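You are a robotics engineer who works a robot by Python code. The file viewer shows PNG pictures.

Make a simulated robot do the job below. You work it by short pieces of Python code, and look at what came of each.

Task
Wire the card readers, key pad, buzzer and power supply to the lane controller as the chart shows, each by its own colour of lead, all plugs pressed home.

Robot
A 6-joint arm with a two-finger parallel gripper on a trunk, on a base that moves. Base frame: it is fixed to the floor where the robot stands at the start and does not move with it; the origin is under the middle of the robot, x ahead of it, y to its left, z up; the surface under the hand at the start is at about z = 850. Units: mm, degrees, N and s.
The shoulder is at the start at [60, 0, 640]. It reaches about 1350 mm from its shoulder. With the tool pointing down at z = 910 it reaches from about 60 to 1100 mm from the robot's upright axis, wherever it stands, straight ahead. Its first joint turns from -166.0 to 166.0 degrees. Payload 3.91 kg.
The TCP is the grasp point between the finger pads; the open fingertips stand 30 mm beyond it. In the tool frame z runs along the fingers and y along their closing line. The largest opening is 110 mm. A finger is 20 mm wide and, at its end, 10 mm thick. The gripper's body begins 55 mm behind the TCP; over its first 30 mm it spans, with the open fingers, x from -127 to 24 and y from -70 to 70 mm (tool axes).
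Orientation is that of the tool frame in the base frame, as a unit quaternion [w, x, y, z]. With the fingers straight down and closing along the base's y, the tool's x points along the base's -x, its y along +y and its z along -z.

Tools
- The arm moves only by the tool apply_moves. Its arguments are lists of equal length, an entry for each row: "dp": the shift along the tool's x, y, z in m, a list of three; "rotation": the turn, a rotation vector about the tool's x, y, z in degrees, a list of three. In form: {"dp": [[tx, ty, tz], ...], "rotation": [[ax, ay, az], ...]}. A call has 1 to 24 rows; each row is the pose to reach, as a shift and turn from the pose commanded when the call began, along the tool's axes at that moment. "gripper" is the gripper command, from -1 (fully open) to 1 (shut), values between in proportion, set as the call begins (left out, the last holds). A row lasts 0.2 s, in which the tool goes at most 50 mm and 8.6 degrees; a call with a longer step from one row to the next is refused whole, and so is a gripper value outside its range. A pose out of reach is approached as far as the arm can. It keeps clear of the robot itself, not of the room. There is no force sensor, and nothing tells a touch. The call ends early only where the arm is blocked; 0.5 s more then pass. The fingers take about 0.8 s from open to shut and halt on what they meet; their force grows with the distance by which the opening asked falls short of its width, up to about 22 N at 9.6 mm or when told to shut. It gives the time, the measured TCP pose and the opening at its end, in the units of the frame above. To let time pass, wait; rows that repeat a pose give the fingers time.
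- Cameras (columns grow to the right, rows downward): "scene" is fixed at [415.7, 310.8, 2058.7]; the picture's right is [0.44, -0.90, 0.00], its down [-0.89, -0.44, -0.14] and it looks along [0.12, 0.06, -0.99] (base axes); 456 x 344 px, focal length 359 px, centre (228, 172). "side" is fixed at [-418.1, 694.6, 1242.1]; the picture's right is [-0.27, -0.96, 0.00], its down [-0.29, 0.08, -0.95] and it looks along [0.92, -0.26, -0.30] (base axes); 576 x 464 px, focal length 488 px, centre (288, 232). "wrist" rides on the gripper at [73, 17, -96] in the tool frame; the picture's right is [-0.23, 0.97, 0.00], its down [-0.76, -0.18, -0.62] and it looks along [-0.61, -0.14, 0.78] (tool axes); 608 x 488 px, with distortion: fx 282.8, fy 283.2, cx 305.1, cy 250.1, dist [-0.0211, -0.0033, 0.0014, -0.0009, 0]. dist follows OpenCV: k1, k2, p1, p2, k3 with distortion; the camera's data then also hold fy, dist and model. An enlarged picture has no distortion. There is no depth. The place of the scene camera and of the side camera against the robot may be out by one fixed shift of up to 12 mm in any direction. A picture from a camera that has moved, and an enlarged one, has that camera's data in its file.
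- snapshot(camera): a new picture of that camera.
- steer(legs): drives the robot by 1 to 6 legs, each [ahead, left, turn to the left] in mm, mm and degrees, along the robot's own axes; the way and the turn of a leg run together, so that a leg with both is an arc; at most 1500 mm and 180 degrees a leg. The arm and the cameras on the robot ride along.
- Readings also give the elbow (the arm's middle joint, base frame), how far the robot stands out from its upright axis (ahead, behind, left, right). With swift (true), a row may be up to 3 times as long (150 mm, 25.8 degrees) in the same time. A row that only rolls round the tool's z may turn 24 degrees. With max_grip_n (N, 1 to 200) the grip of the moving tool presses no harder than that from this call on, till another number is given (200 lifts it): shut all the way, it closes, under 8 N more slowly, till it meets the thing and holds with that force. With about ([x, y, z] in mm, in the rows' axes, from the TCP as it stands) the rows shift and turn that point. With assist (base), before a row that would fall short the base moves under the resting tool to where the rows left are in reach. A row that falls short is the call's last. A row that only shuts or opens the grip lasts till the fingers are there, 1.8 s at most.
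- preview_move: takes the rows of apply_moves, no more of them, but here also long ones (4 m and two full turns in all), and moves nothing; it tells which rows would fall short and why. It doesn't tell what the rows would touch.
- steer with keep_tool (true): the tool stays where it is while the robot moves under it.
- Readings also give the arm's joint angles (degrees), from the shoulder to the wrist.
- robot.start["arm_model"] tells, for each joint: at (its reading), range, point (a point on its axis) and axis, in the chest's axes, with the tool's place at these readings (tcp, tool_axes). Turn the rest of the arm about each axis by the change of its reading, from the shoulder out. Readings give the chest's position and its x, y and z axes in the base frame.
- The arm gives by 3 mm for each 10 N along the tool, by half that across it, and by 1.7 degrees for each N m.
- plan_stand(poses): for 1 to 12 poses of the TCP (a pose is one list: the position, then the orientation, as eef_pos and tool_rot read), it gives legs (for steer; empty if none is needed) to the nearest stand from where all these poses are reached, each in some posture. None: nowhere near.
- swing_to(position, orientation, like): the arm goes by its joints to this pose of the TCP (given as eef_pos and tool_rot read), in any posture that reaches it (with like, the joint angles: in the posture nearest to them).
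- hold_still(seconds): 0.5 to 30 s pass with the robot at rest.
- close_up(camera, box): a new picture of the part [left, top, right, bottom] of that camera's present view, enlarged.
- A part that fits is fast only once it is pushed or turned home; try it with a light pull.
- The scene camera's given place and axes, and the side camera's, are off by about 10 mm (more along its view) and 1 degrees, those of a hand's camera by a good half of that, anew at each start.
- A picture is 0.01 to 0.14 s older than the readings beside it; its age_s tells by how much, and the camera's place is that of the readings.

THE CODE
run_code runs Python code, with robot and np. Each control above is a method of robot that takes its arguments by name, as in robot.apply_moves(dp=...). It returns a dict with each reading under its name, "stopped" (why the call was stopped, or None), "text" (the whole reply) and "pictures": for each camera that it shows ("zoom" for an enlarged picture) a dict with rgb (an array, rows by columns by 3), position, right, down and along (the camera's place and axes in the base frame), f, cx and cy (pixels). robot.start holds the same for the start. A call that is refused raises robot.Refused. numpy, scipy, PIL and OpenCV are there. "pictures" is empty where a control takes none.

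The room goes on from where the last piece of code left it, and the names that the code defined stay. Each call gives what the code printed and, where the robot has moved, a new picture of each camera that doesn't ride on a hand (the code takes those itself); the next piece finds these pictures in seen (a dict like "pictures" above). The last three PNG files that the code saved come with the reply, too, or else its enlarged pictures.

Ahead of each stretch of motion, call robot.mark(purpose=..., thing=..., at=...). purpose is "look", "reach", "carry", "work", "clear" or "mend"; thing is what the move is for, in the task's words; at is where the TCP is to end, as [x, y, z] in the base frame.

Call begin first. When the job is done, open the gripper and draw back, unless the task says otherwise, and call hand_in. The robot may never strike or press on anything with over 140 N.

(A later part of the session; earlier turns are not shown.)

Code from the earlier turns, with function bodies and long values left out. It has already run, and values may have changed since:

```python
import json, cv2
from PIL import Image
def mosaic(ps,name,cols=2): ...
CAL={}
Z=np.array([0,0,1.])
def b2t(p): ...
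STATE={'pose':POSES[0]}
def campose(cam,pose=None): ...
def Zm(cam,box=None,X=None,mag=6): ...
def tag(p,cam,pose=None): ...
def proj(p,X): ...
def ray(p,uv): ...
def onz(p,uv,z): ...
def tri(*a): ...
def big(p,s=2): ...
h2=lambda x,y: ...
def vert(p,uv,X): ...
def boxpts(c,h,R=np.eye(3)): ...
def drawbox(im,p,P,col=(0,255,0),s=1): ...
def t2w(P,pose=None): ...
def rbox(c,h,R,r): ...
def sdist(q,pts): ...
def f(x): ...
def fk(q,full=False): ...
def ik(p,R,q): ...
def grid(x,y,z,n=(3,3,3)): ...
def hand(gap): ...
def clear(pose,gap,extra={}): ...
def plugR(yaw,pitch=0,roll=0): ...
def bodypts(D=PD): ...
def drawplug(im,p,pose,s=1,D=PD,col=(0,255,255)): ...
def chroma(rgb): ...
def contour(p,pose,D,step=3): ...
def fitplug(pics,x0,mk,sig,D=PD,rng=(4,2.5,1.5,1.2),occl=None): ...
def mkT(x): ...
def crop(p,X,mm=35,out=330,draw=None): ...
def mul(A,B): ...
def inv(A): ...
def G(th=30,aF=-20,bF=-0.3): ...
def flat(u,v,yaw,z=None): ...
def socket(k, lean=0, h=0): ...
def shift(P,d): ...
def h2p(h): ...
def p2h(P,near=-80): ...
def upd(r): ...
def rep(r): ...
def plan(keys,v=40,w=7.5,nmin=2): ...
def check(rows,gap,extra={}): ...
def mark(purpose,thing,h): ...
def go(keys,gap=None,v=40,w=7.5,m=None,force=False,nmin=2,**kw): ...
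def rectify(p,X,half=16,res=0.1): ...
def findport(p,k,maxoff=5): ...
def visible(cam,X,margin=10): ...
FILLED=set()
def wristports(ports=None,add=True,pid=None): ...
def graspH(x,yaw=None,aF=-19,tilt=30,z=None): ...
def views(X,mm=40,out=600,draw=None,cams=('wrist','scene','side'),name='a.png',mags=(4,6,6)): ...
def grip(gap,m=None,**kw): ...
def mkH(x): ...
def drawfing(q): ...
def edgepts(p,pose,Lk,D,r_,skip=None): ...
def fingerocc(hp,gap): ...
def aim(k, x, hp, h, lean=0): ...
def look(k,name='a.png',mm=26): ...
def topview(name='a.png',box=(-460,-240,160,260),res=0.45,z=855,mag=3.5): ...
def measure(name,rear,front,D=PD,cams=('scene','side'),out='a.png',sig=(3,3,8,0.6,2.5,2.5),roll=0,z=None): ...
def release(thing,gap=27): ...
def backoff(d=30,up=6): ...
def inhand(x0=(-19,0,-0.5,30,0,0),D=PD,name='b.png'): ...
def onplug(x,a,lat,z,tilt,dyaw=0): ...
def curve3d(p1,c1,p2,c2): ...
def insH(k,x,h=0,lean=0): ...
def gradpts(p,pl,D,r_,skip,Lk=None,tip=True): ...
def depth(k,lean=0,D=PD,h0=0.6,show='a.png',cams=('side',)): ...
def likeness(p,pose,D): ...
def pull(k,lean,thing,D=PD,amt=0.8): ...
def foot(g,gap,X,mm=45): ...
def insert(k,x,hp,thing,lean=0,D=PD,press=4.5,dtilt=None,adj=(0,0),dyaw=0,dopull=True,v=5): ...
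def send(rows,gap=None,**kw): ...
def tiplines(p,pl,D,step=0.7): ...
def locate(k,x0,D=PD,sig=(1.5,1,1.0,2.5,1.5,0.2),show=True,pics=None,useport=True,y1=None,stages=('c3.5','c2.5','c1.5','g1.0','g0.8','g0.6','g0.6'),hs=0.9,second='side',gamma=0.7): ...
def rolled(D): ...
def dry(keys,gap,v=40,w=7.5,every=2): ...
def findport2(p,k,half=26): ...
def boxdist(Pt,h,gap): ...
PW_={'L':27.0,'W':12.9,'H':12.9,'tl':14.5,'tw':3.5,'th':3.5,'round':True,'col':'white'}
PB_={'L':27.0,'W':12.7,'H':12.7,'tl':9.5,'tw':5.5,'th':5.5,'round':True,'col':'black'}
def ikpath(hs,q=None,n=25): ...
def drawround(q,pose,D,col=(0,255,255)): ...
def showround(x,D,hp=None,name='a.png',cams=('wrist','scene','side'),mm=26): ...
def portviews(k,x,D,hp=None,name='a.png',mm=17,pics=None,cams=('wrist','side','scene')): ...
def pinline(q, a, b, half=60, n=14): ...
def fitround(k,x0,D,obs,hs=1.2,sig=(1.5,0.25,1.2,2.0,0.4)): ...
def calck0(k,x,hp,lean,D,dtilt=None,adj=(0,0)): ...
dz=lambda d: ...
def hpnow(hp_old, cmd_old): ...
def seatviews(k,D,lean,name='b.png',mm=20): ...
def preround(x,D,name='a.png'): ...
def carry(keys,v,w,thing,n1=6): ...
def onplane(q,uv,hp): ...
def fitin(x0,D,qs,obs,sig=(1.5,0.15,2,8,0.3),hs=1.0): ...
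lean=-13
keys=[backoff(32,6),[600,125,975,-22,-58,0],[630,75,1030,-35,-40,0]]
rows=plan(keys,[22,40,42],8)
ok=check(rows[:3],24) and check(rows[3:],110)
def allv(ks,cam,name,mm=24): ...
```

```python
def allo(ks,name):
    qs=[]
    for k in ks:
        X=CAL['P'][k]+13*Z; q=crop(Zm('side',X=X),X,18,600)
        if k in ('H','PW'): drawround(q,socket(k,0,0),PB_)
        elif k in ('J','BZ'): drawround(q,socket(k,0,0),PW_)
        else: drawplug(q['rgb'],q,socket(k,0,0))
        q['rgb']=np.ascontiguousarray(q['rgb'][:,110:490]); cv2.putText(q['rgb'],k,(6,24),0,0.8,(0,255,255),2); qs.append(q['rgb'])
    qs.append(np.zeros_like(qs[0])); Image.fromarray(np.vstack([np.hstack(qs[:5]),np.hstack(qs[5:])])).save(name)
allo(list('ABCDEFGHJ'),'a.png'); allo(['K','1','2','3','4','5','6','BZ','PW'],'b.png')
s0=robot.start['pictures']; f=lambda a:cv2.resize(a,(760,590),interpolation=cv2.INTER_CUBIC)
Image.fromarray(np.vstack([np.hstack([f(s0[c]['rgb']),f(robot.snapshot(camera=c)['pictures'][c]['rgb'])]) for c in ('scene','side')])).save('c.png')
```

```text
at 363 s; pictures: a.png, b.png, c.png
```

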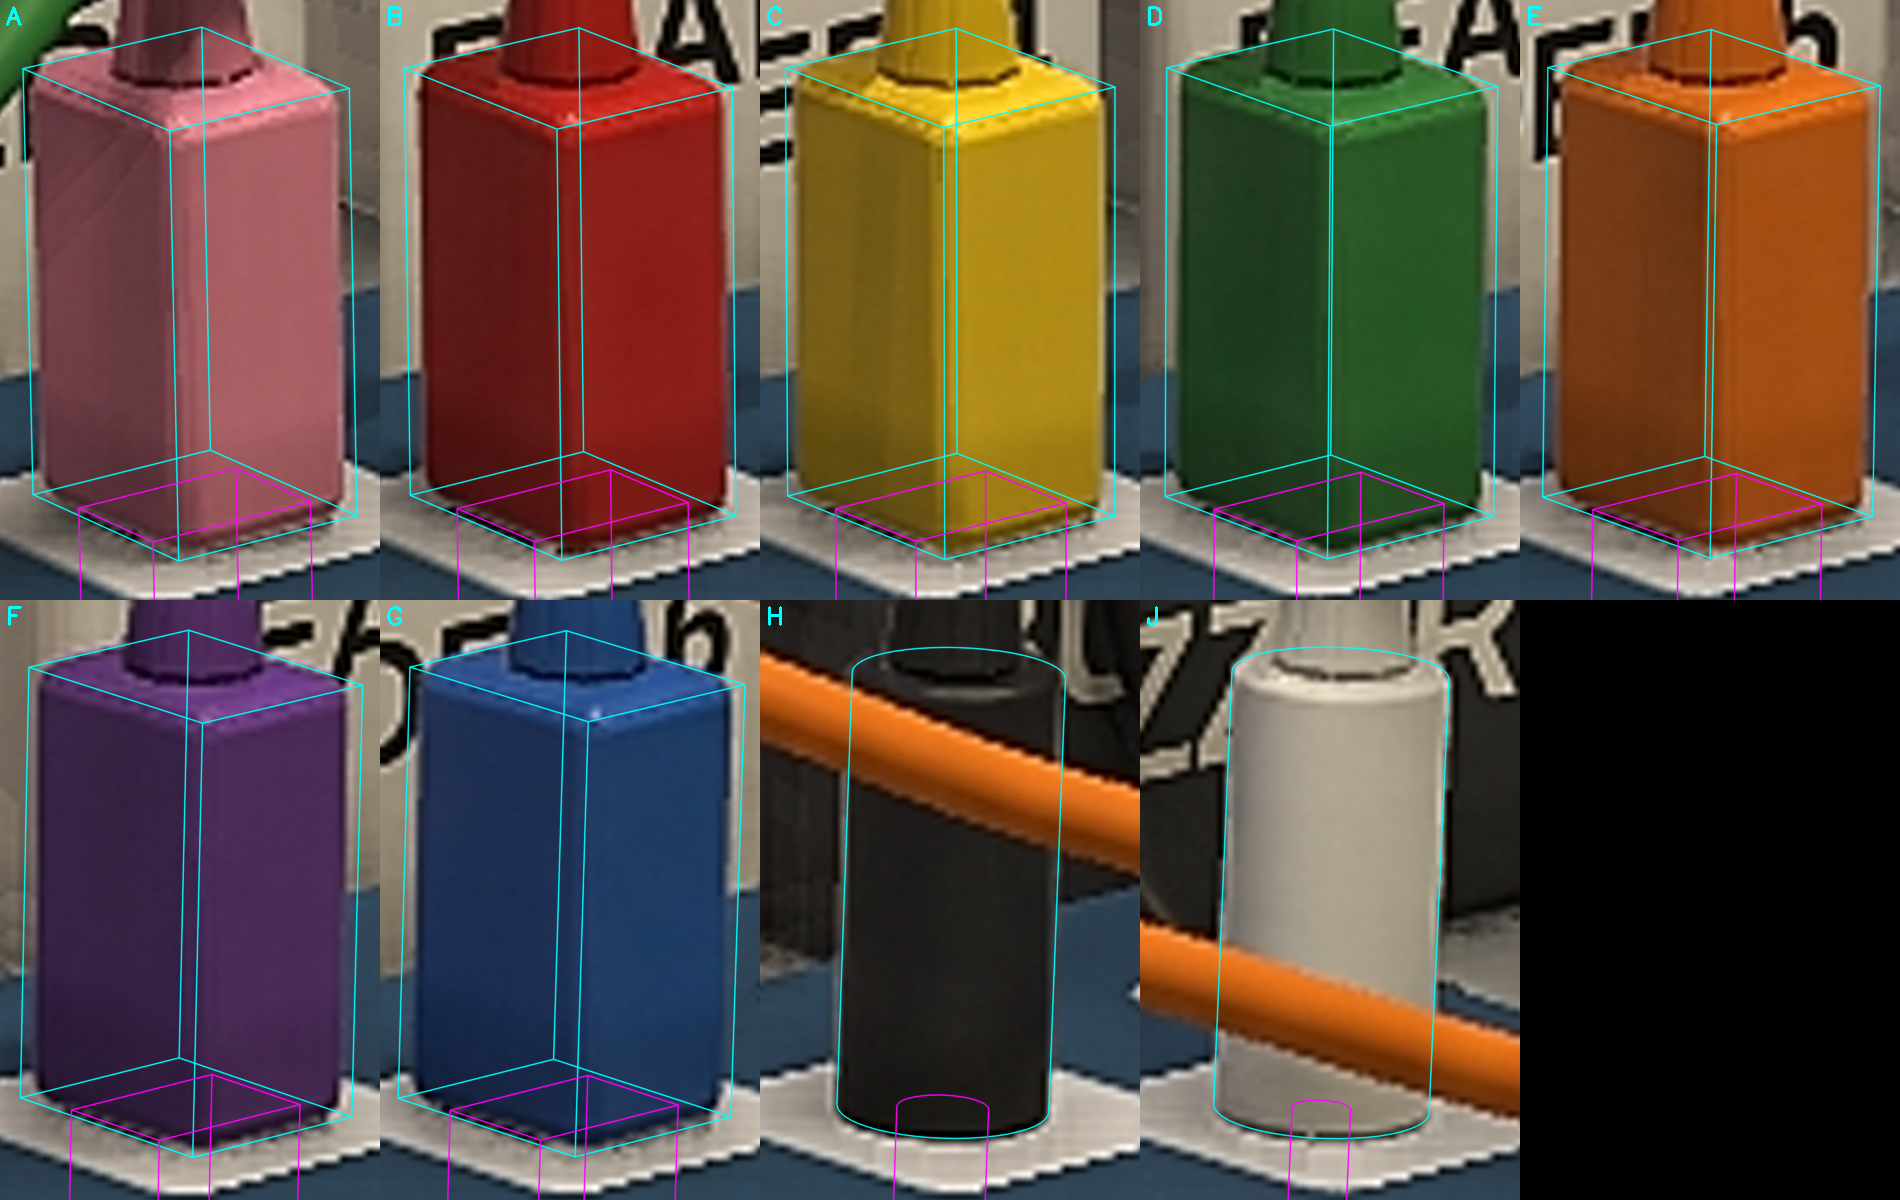

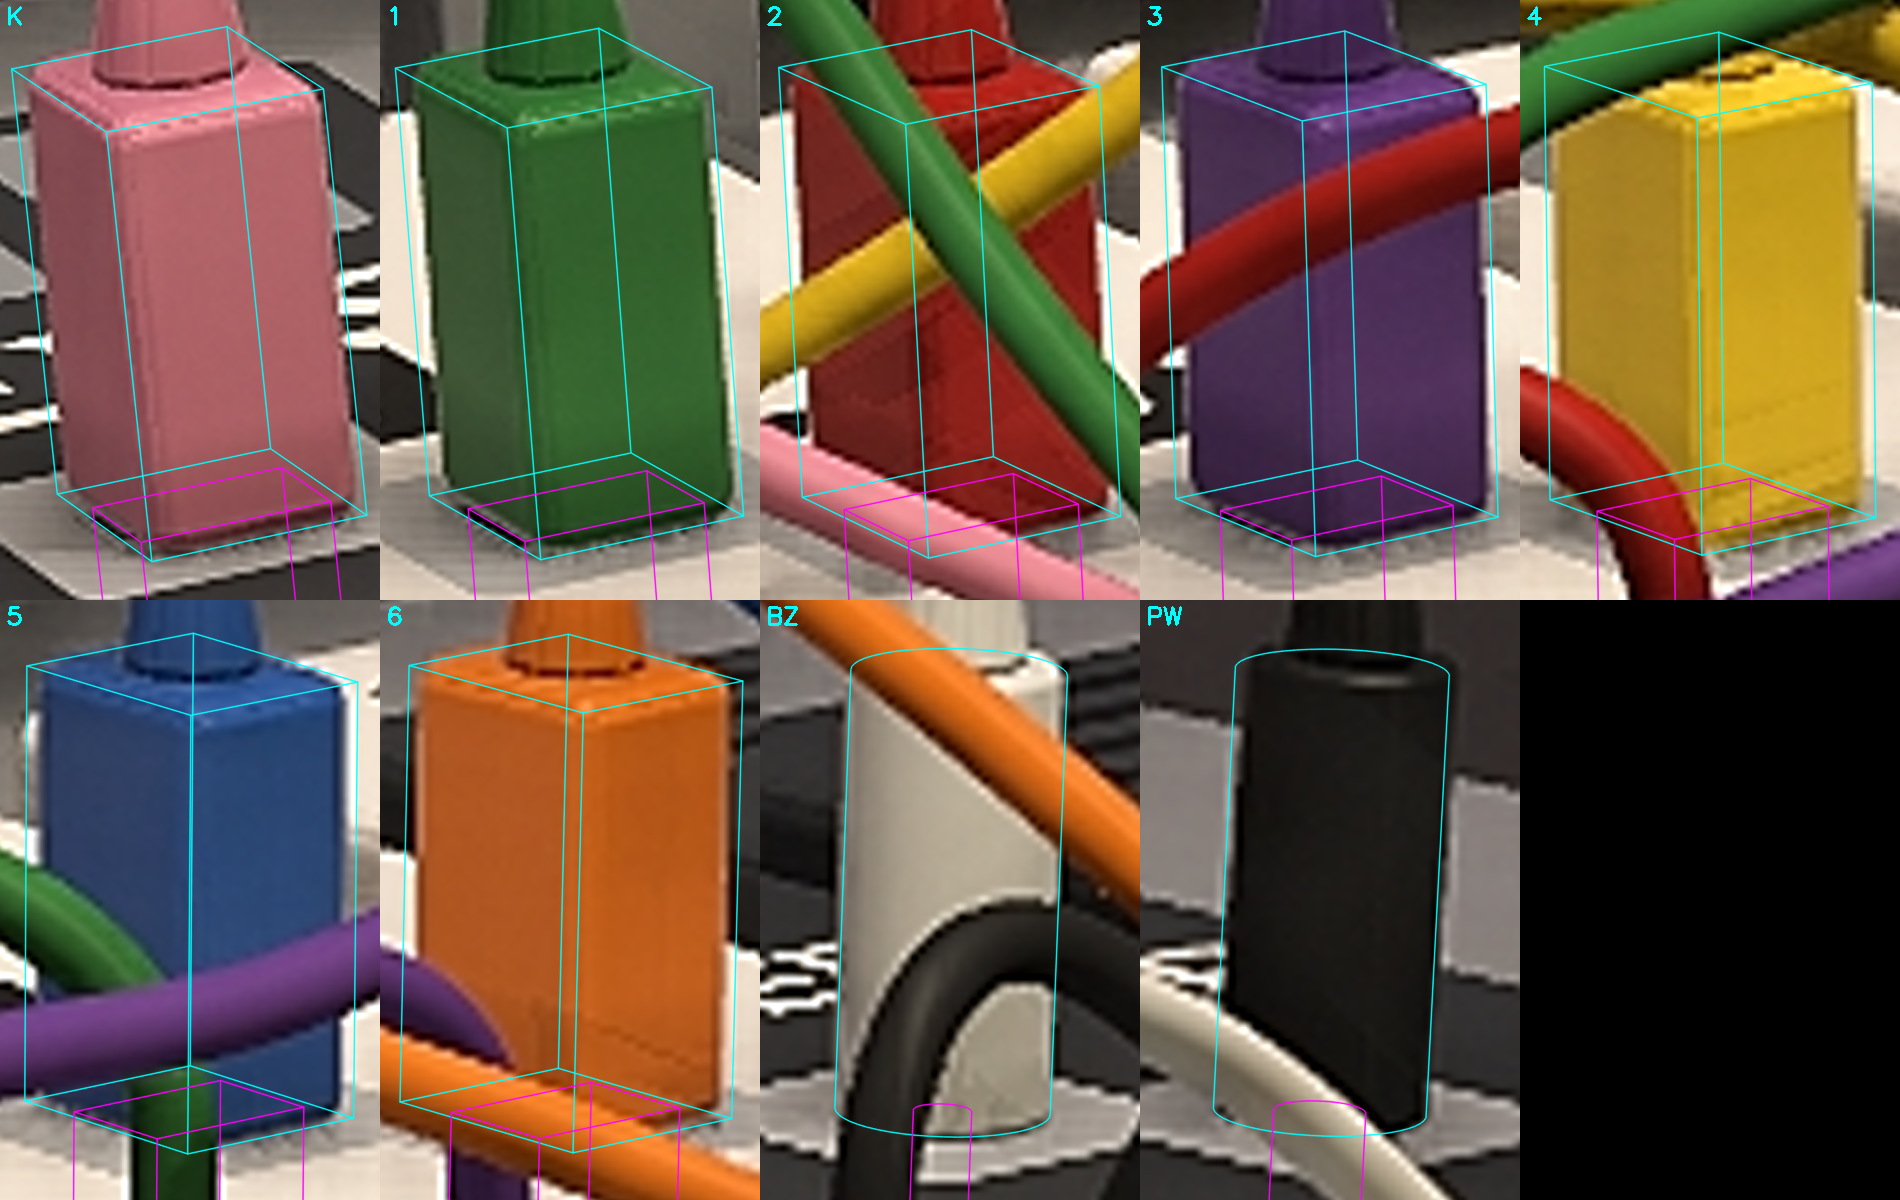

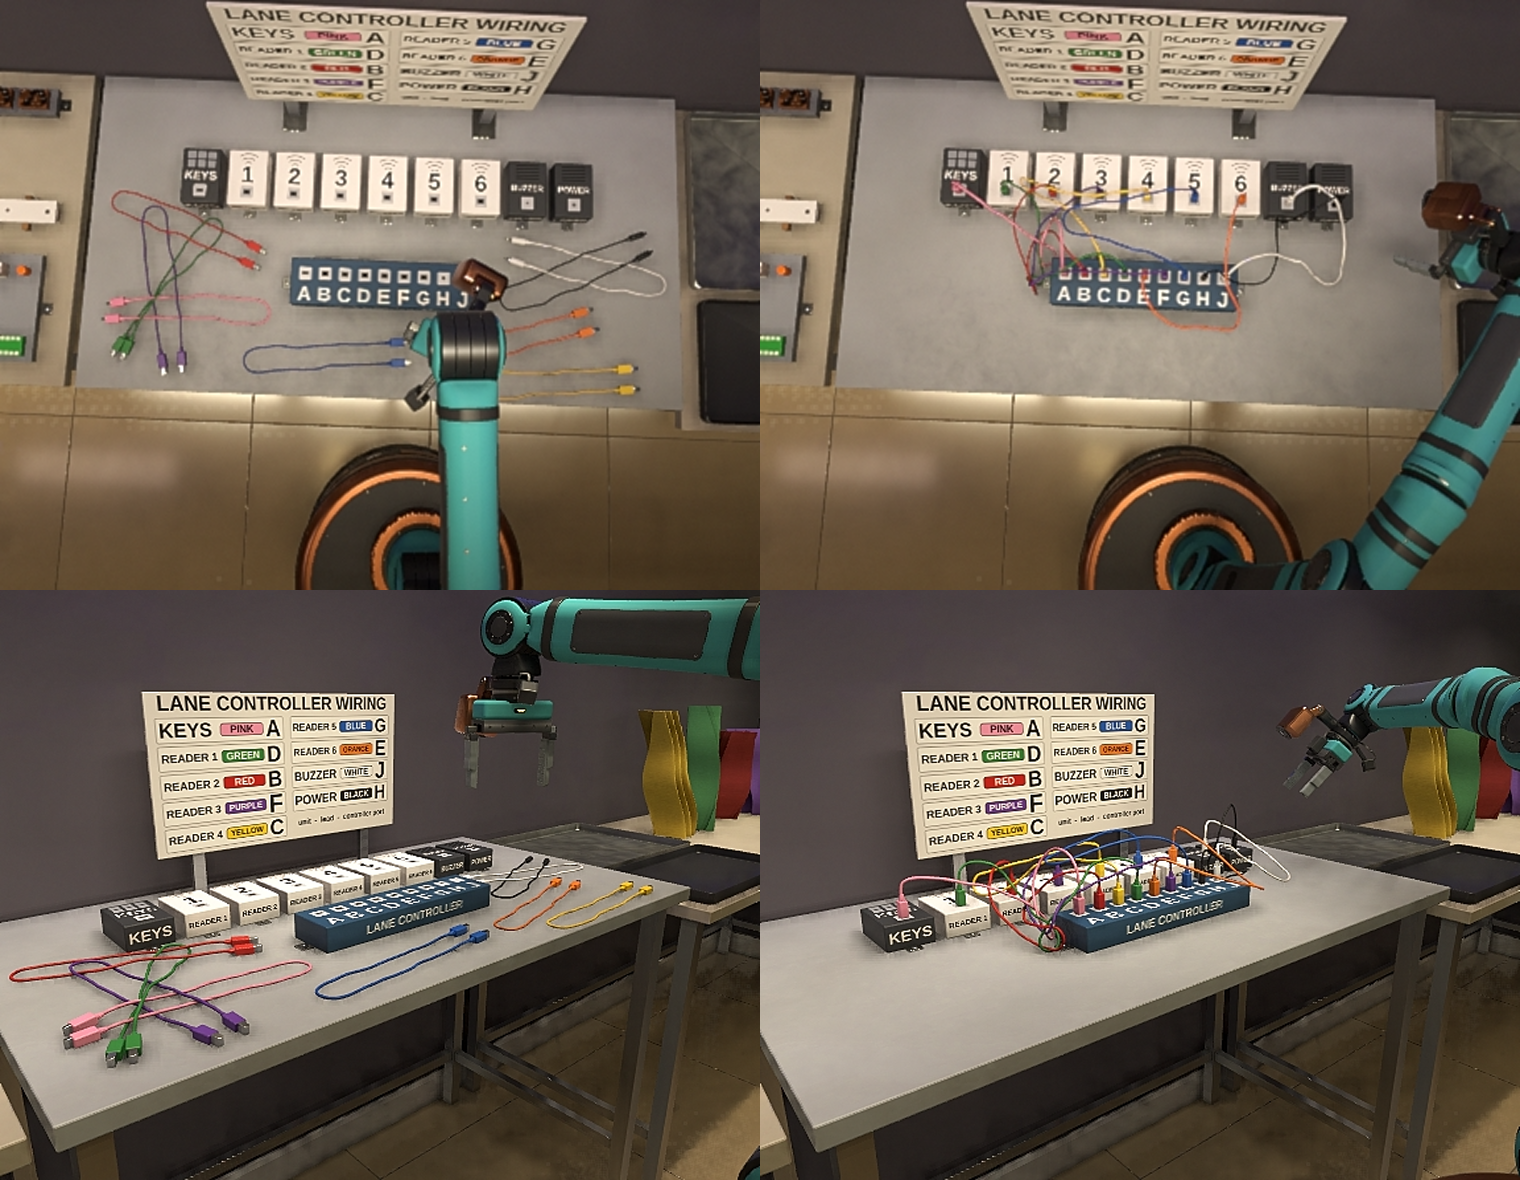

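Request:
hand_in()

```text
Handed in.
```

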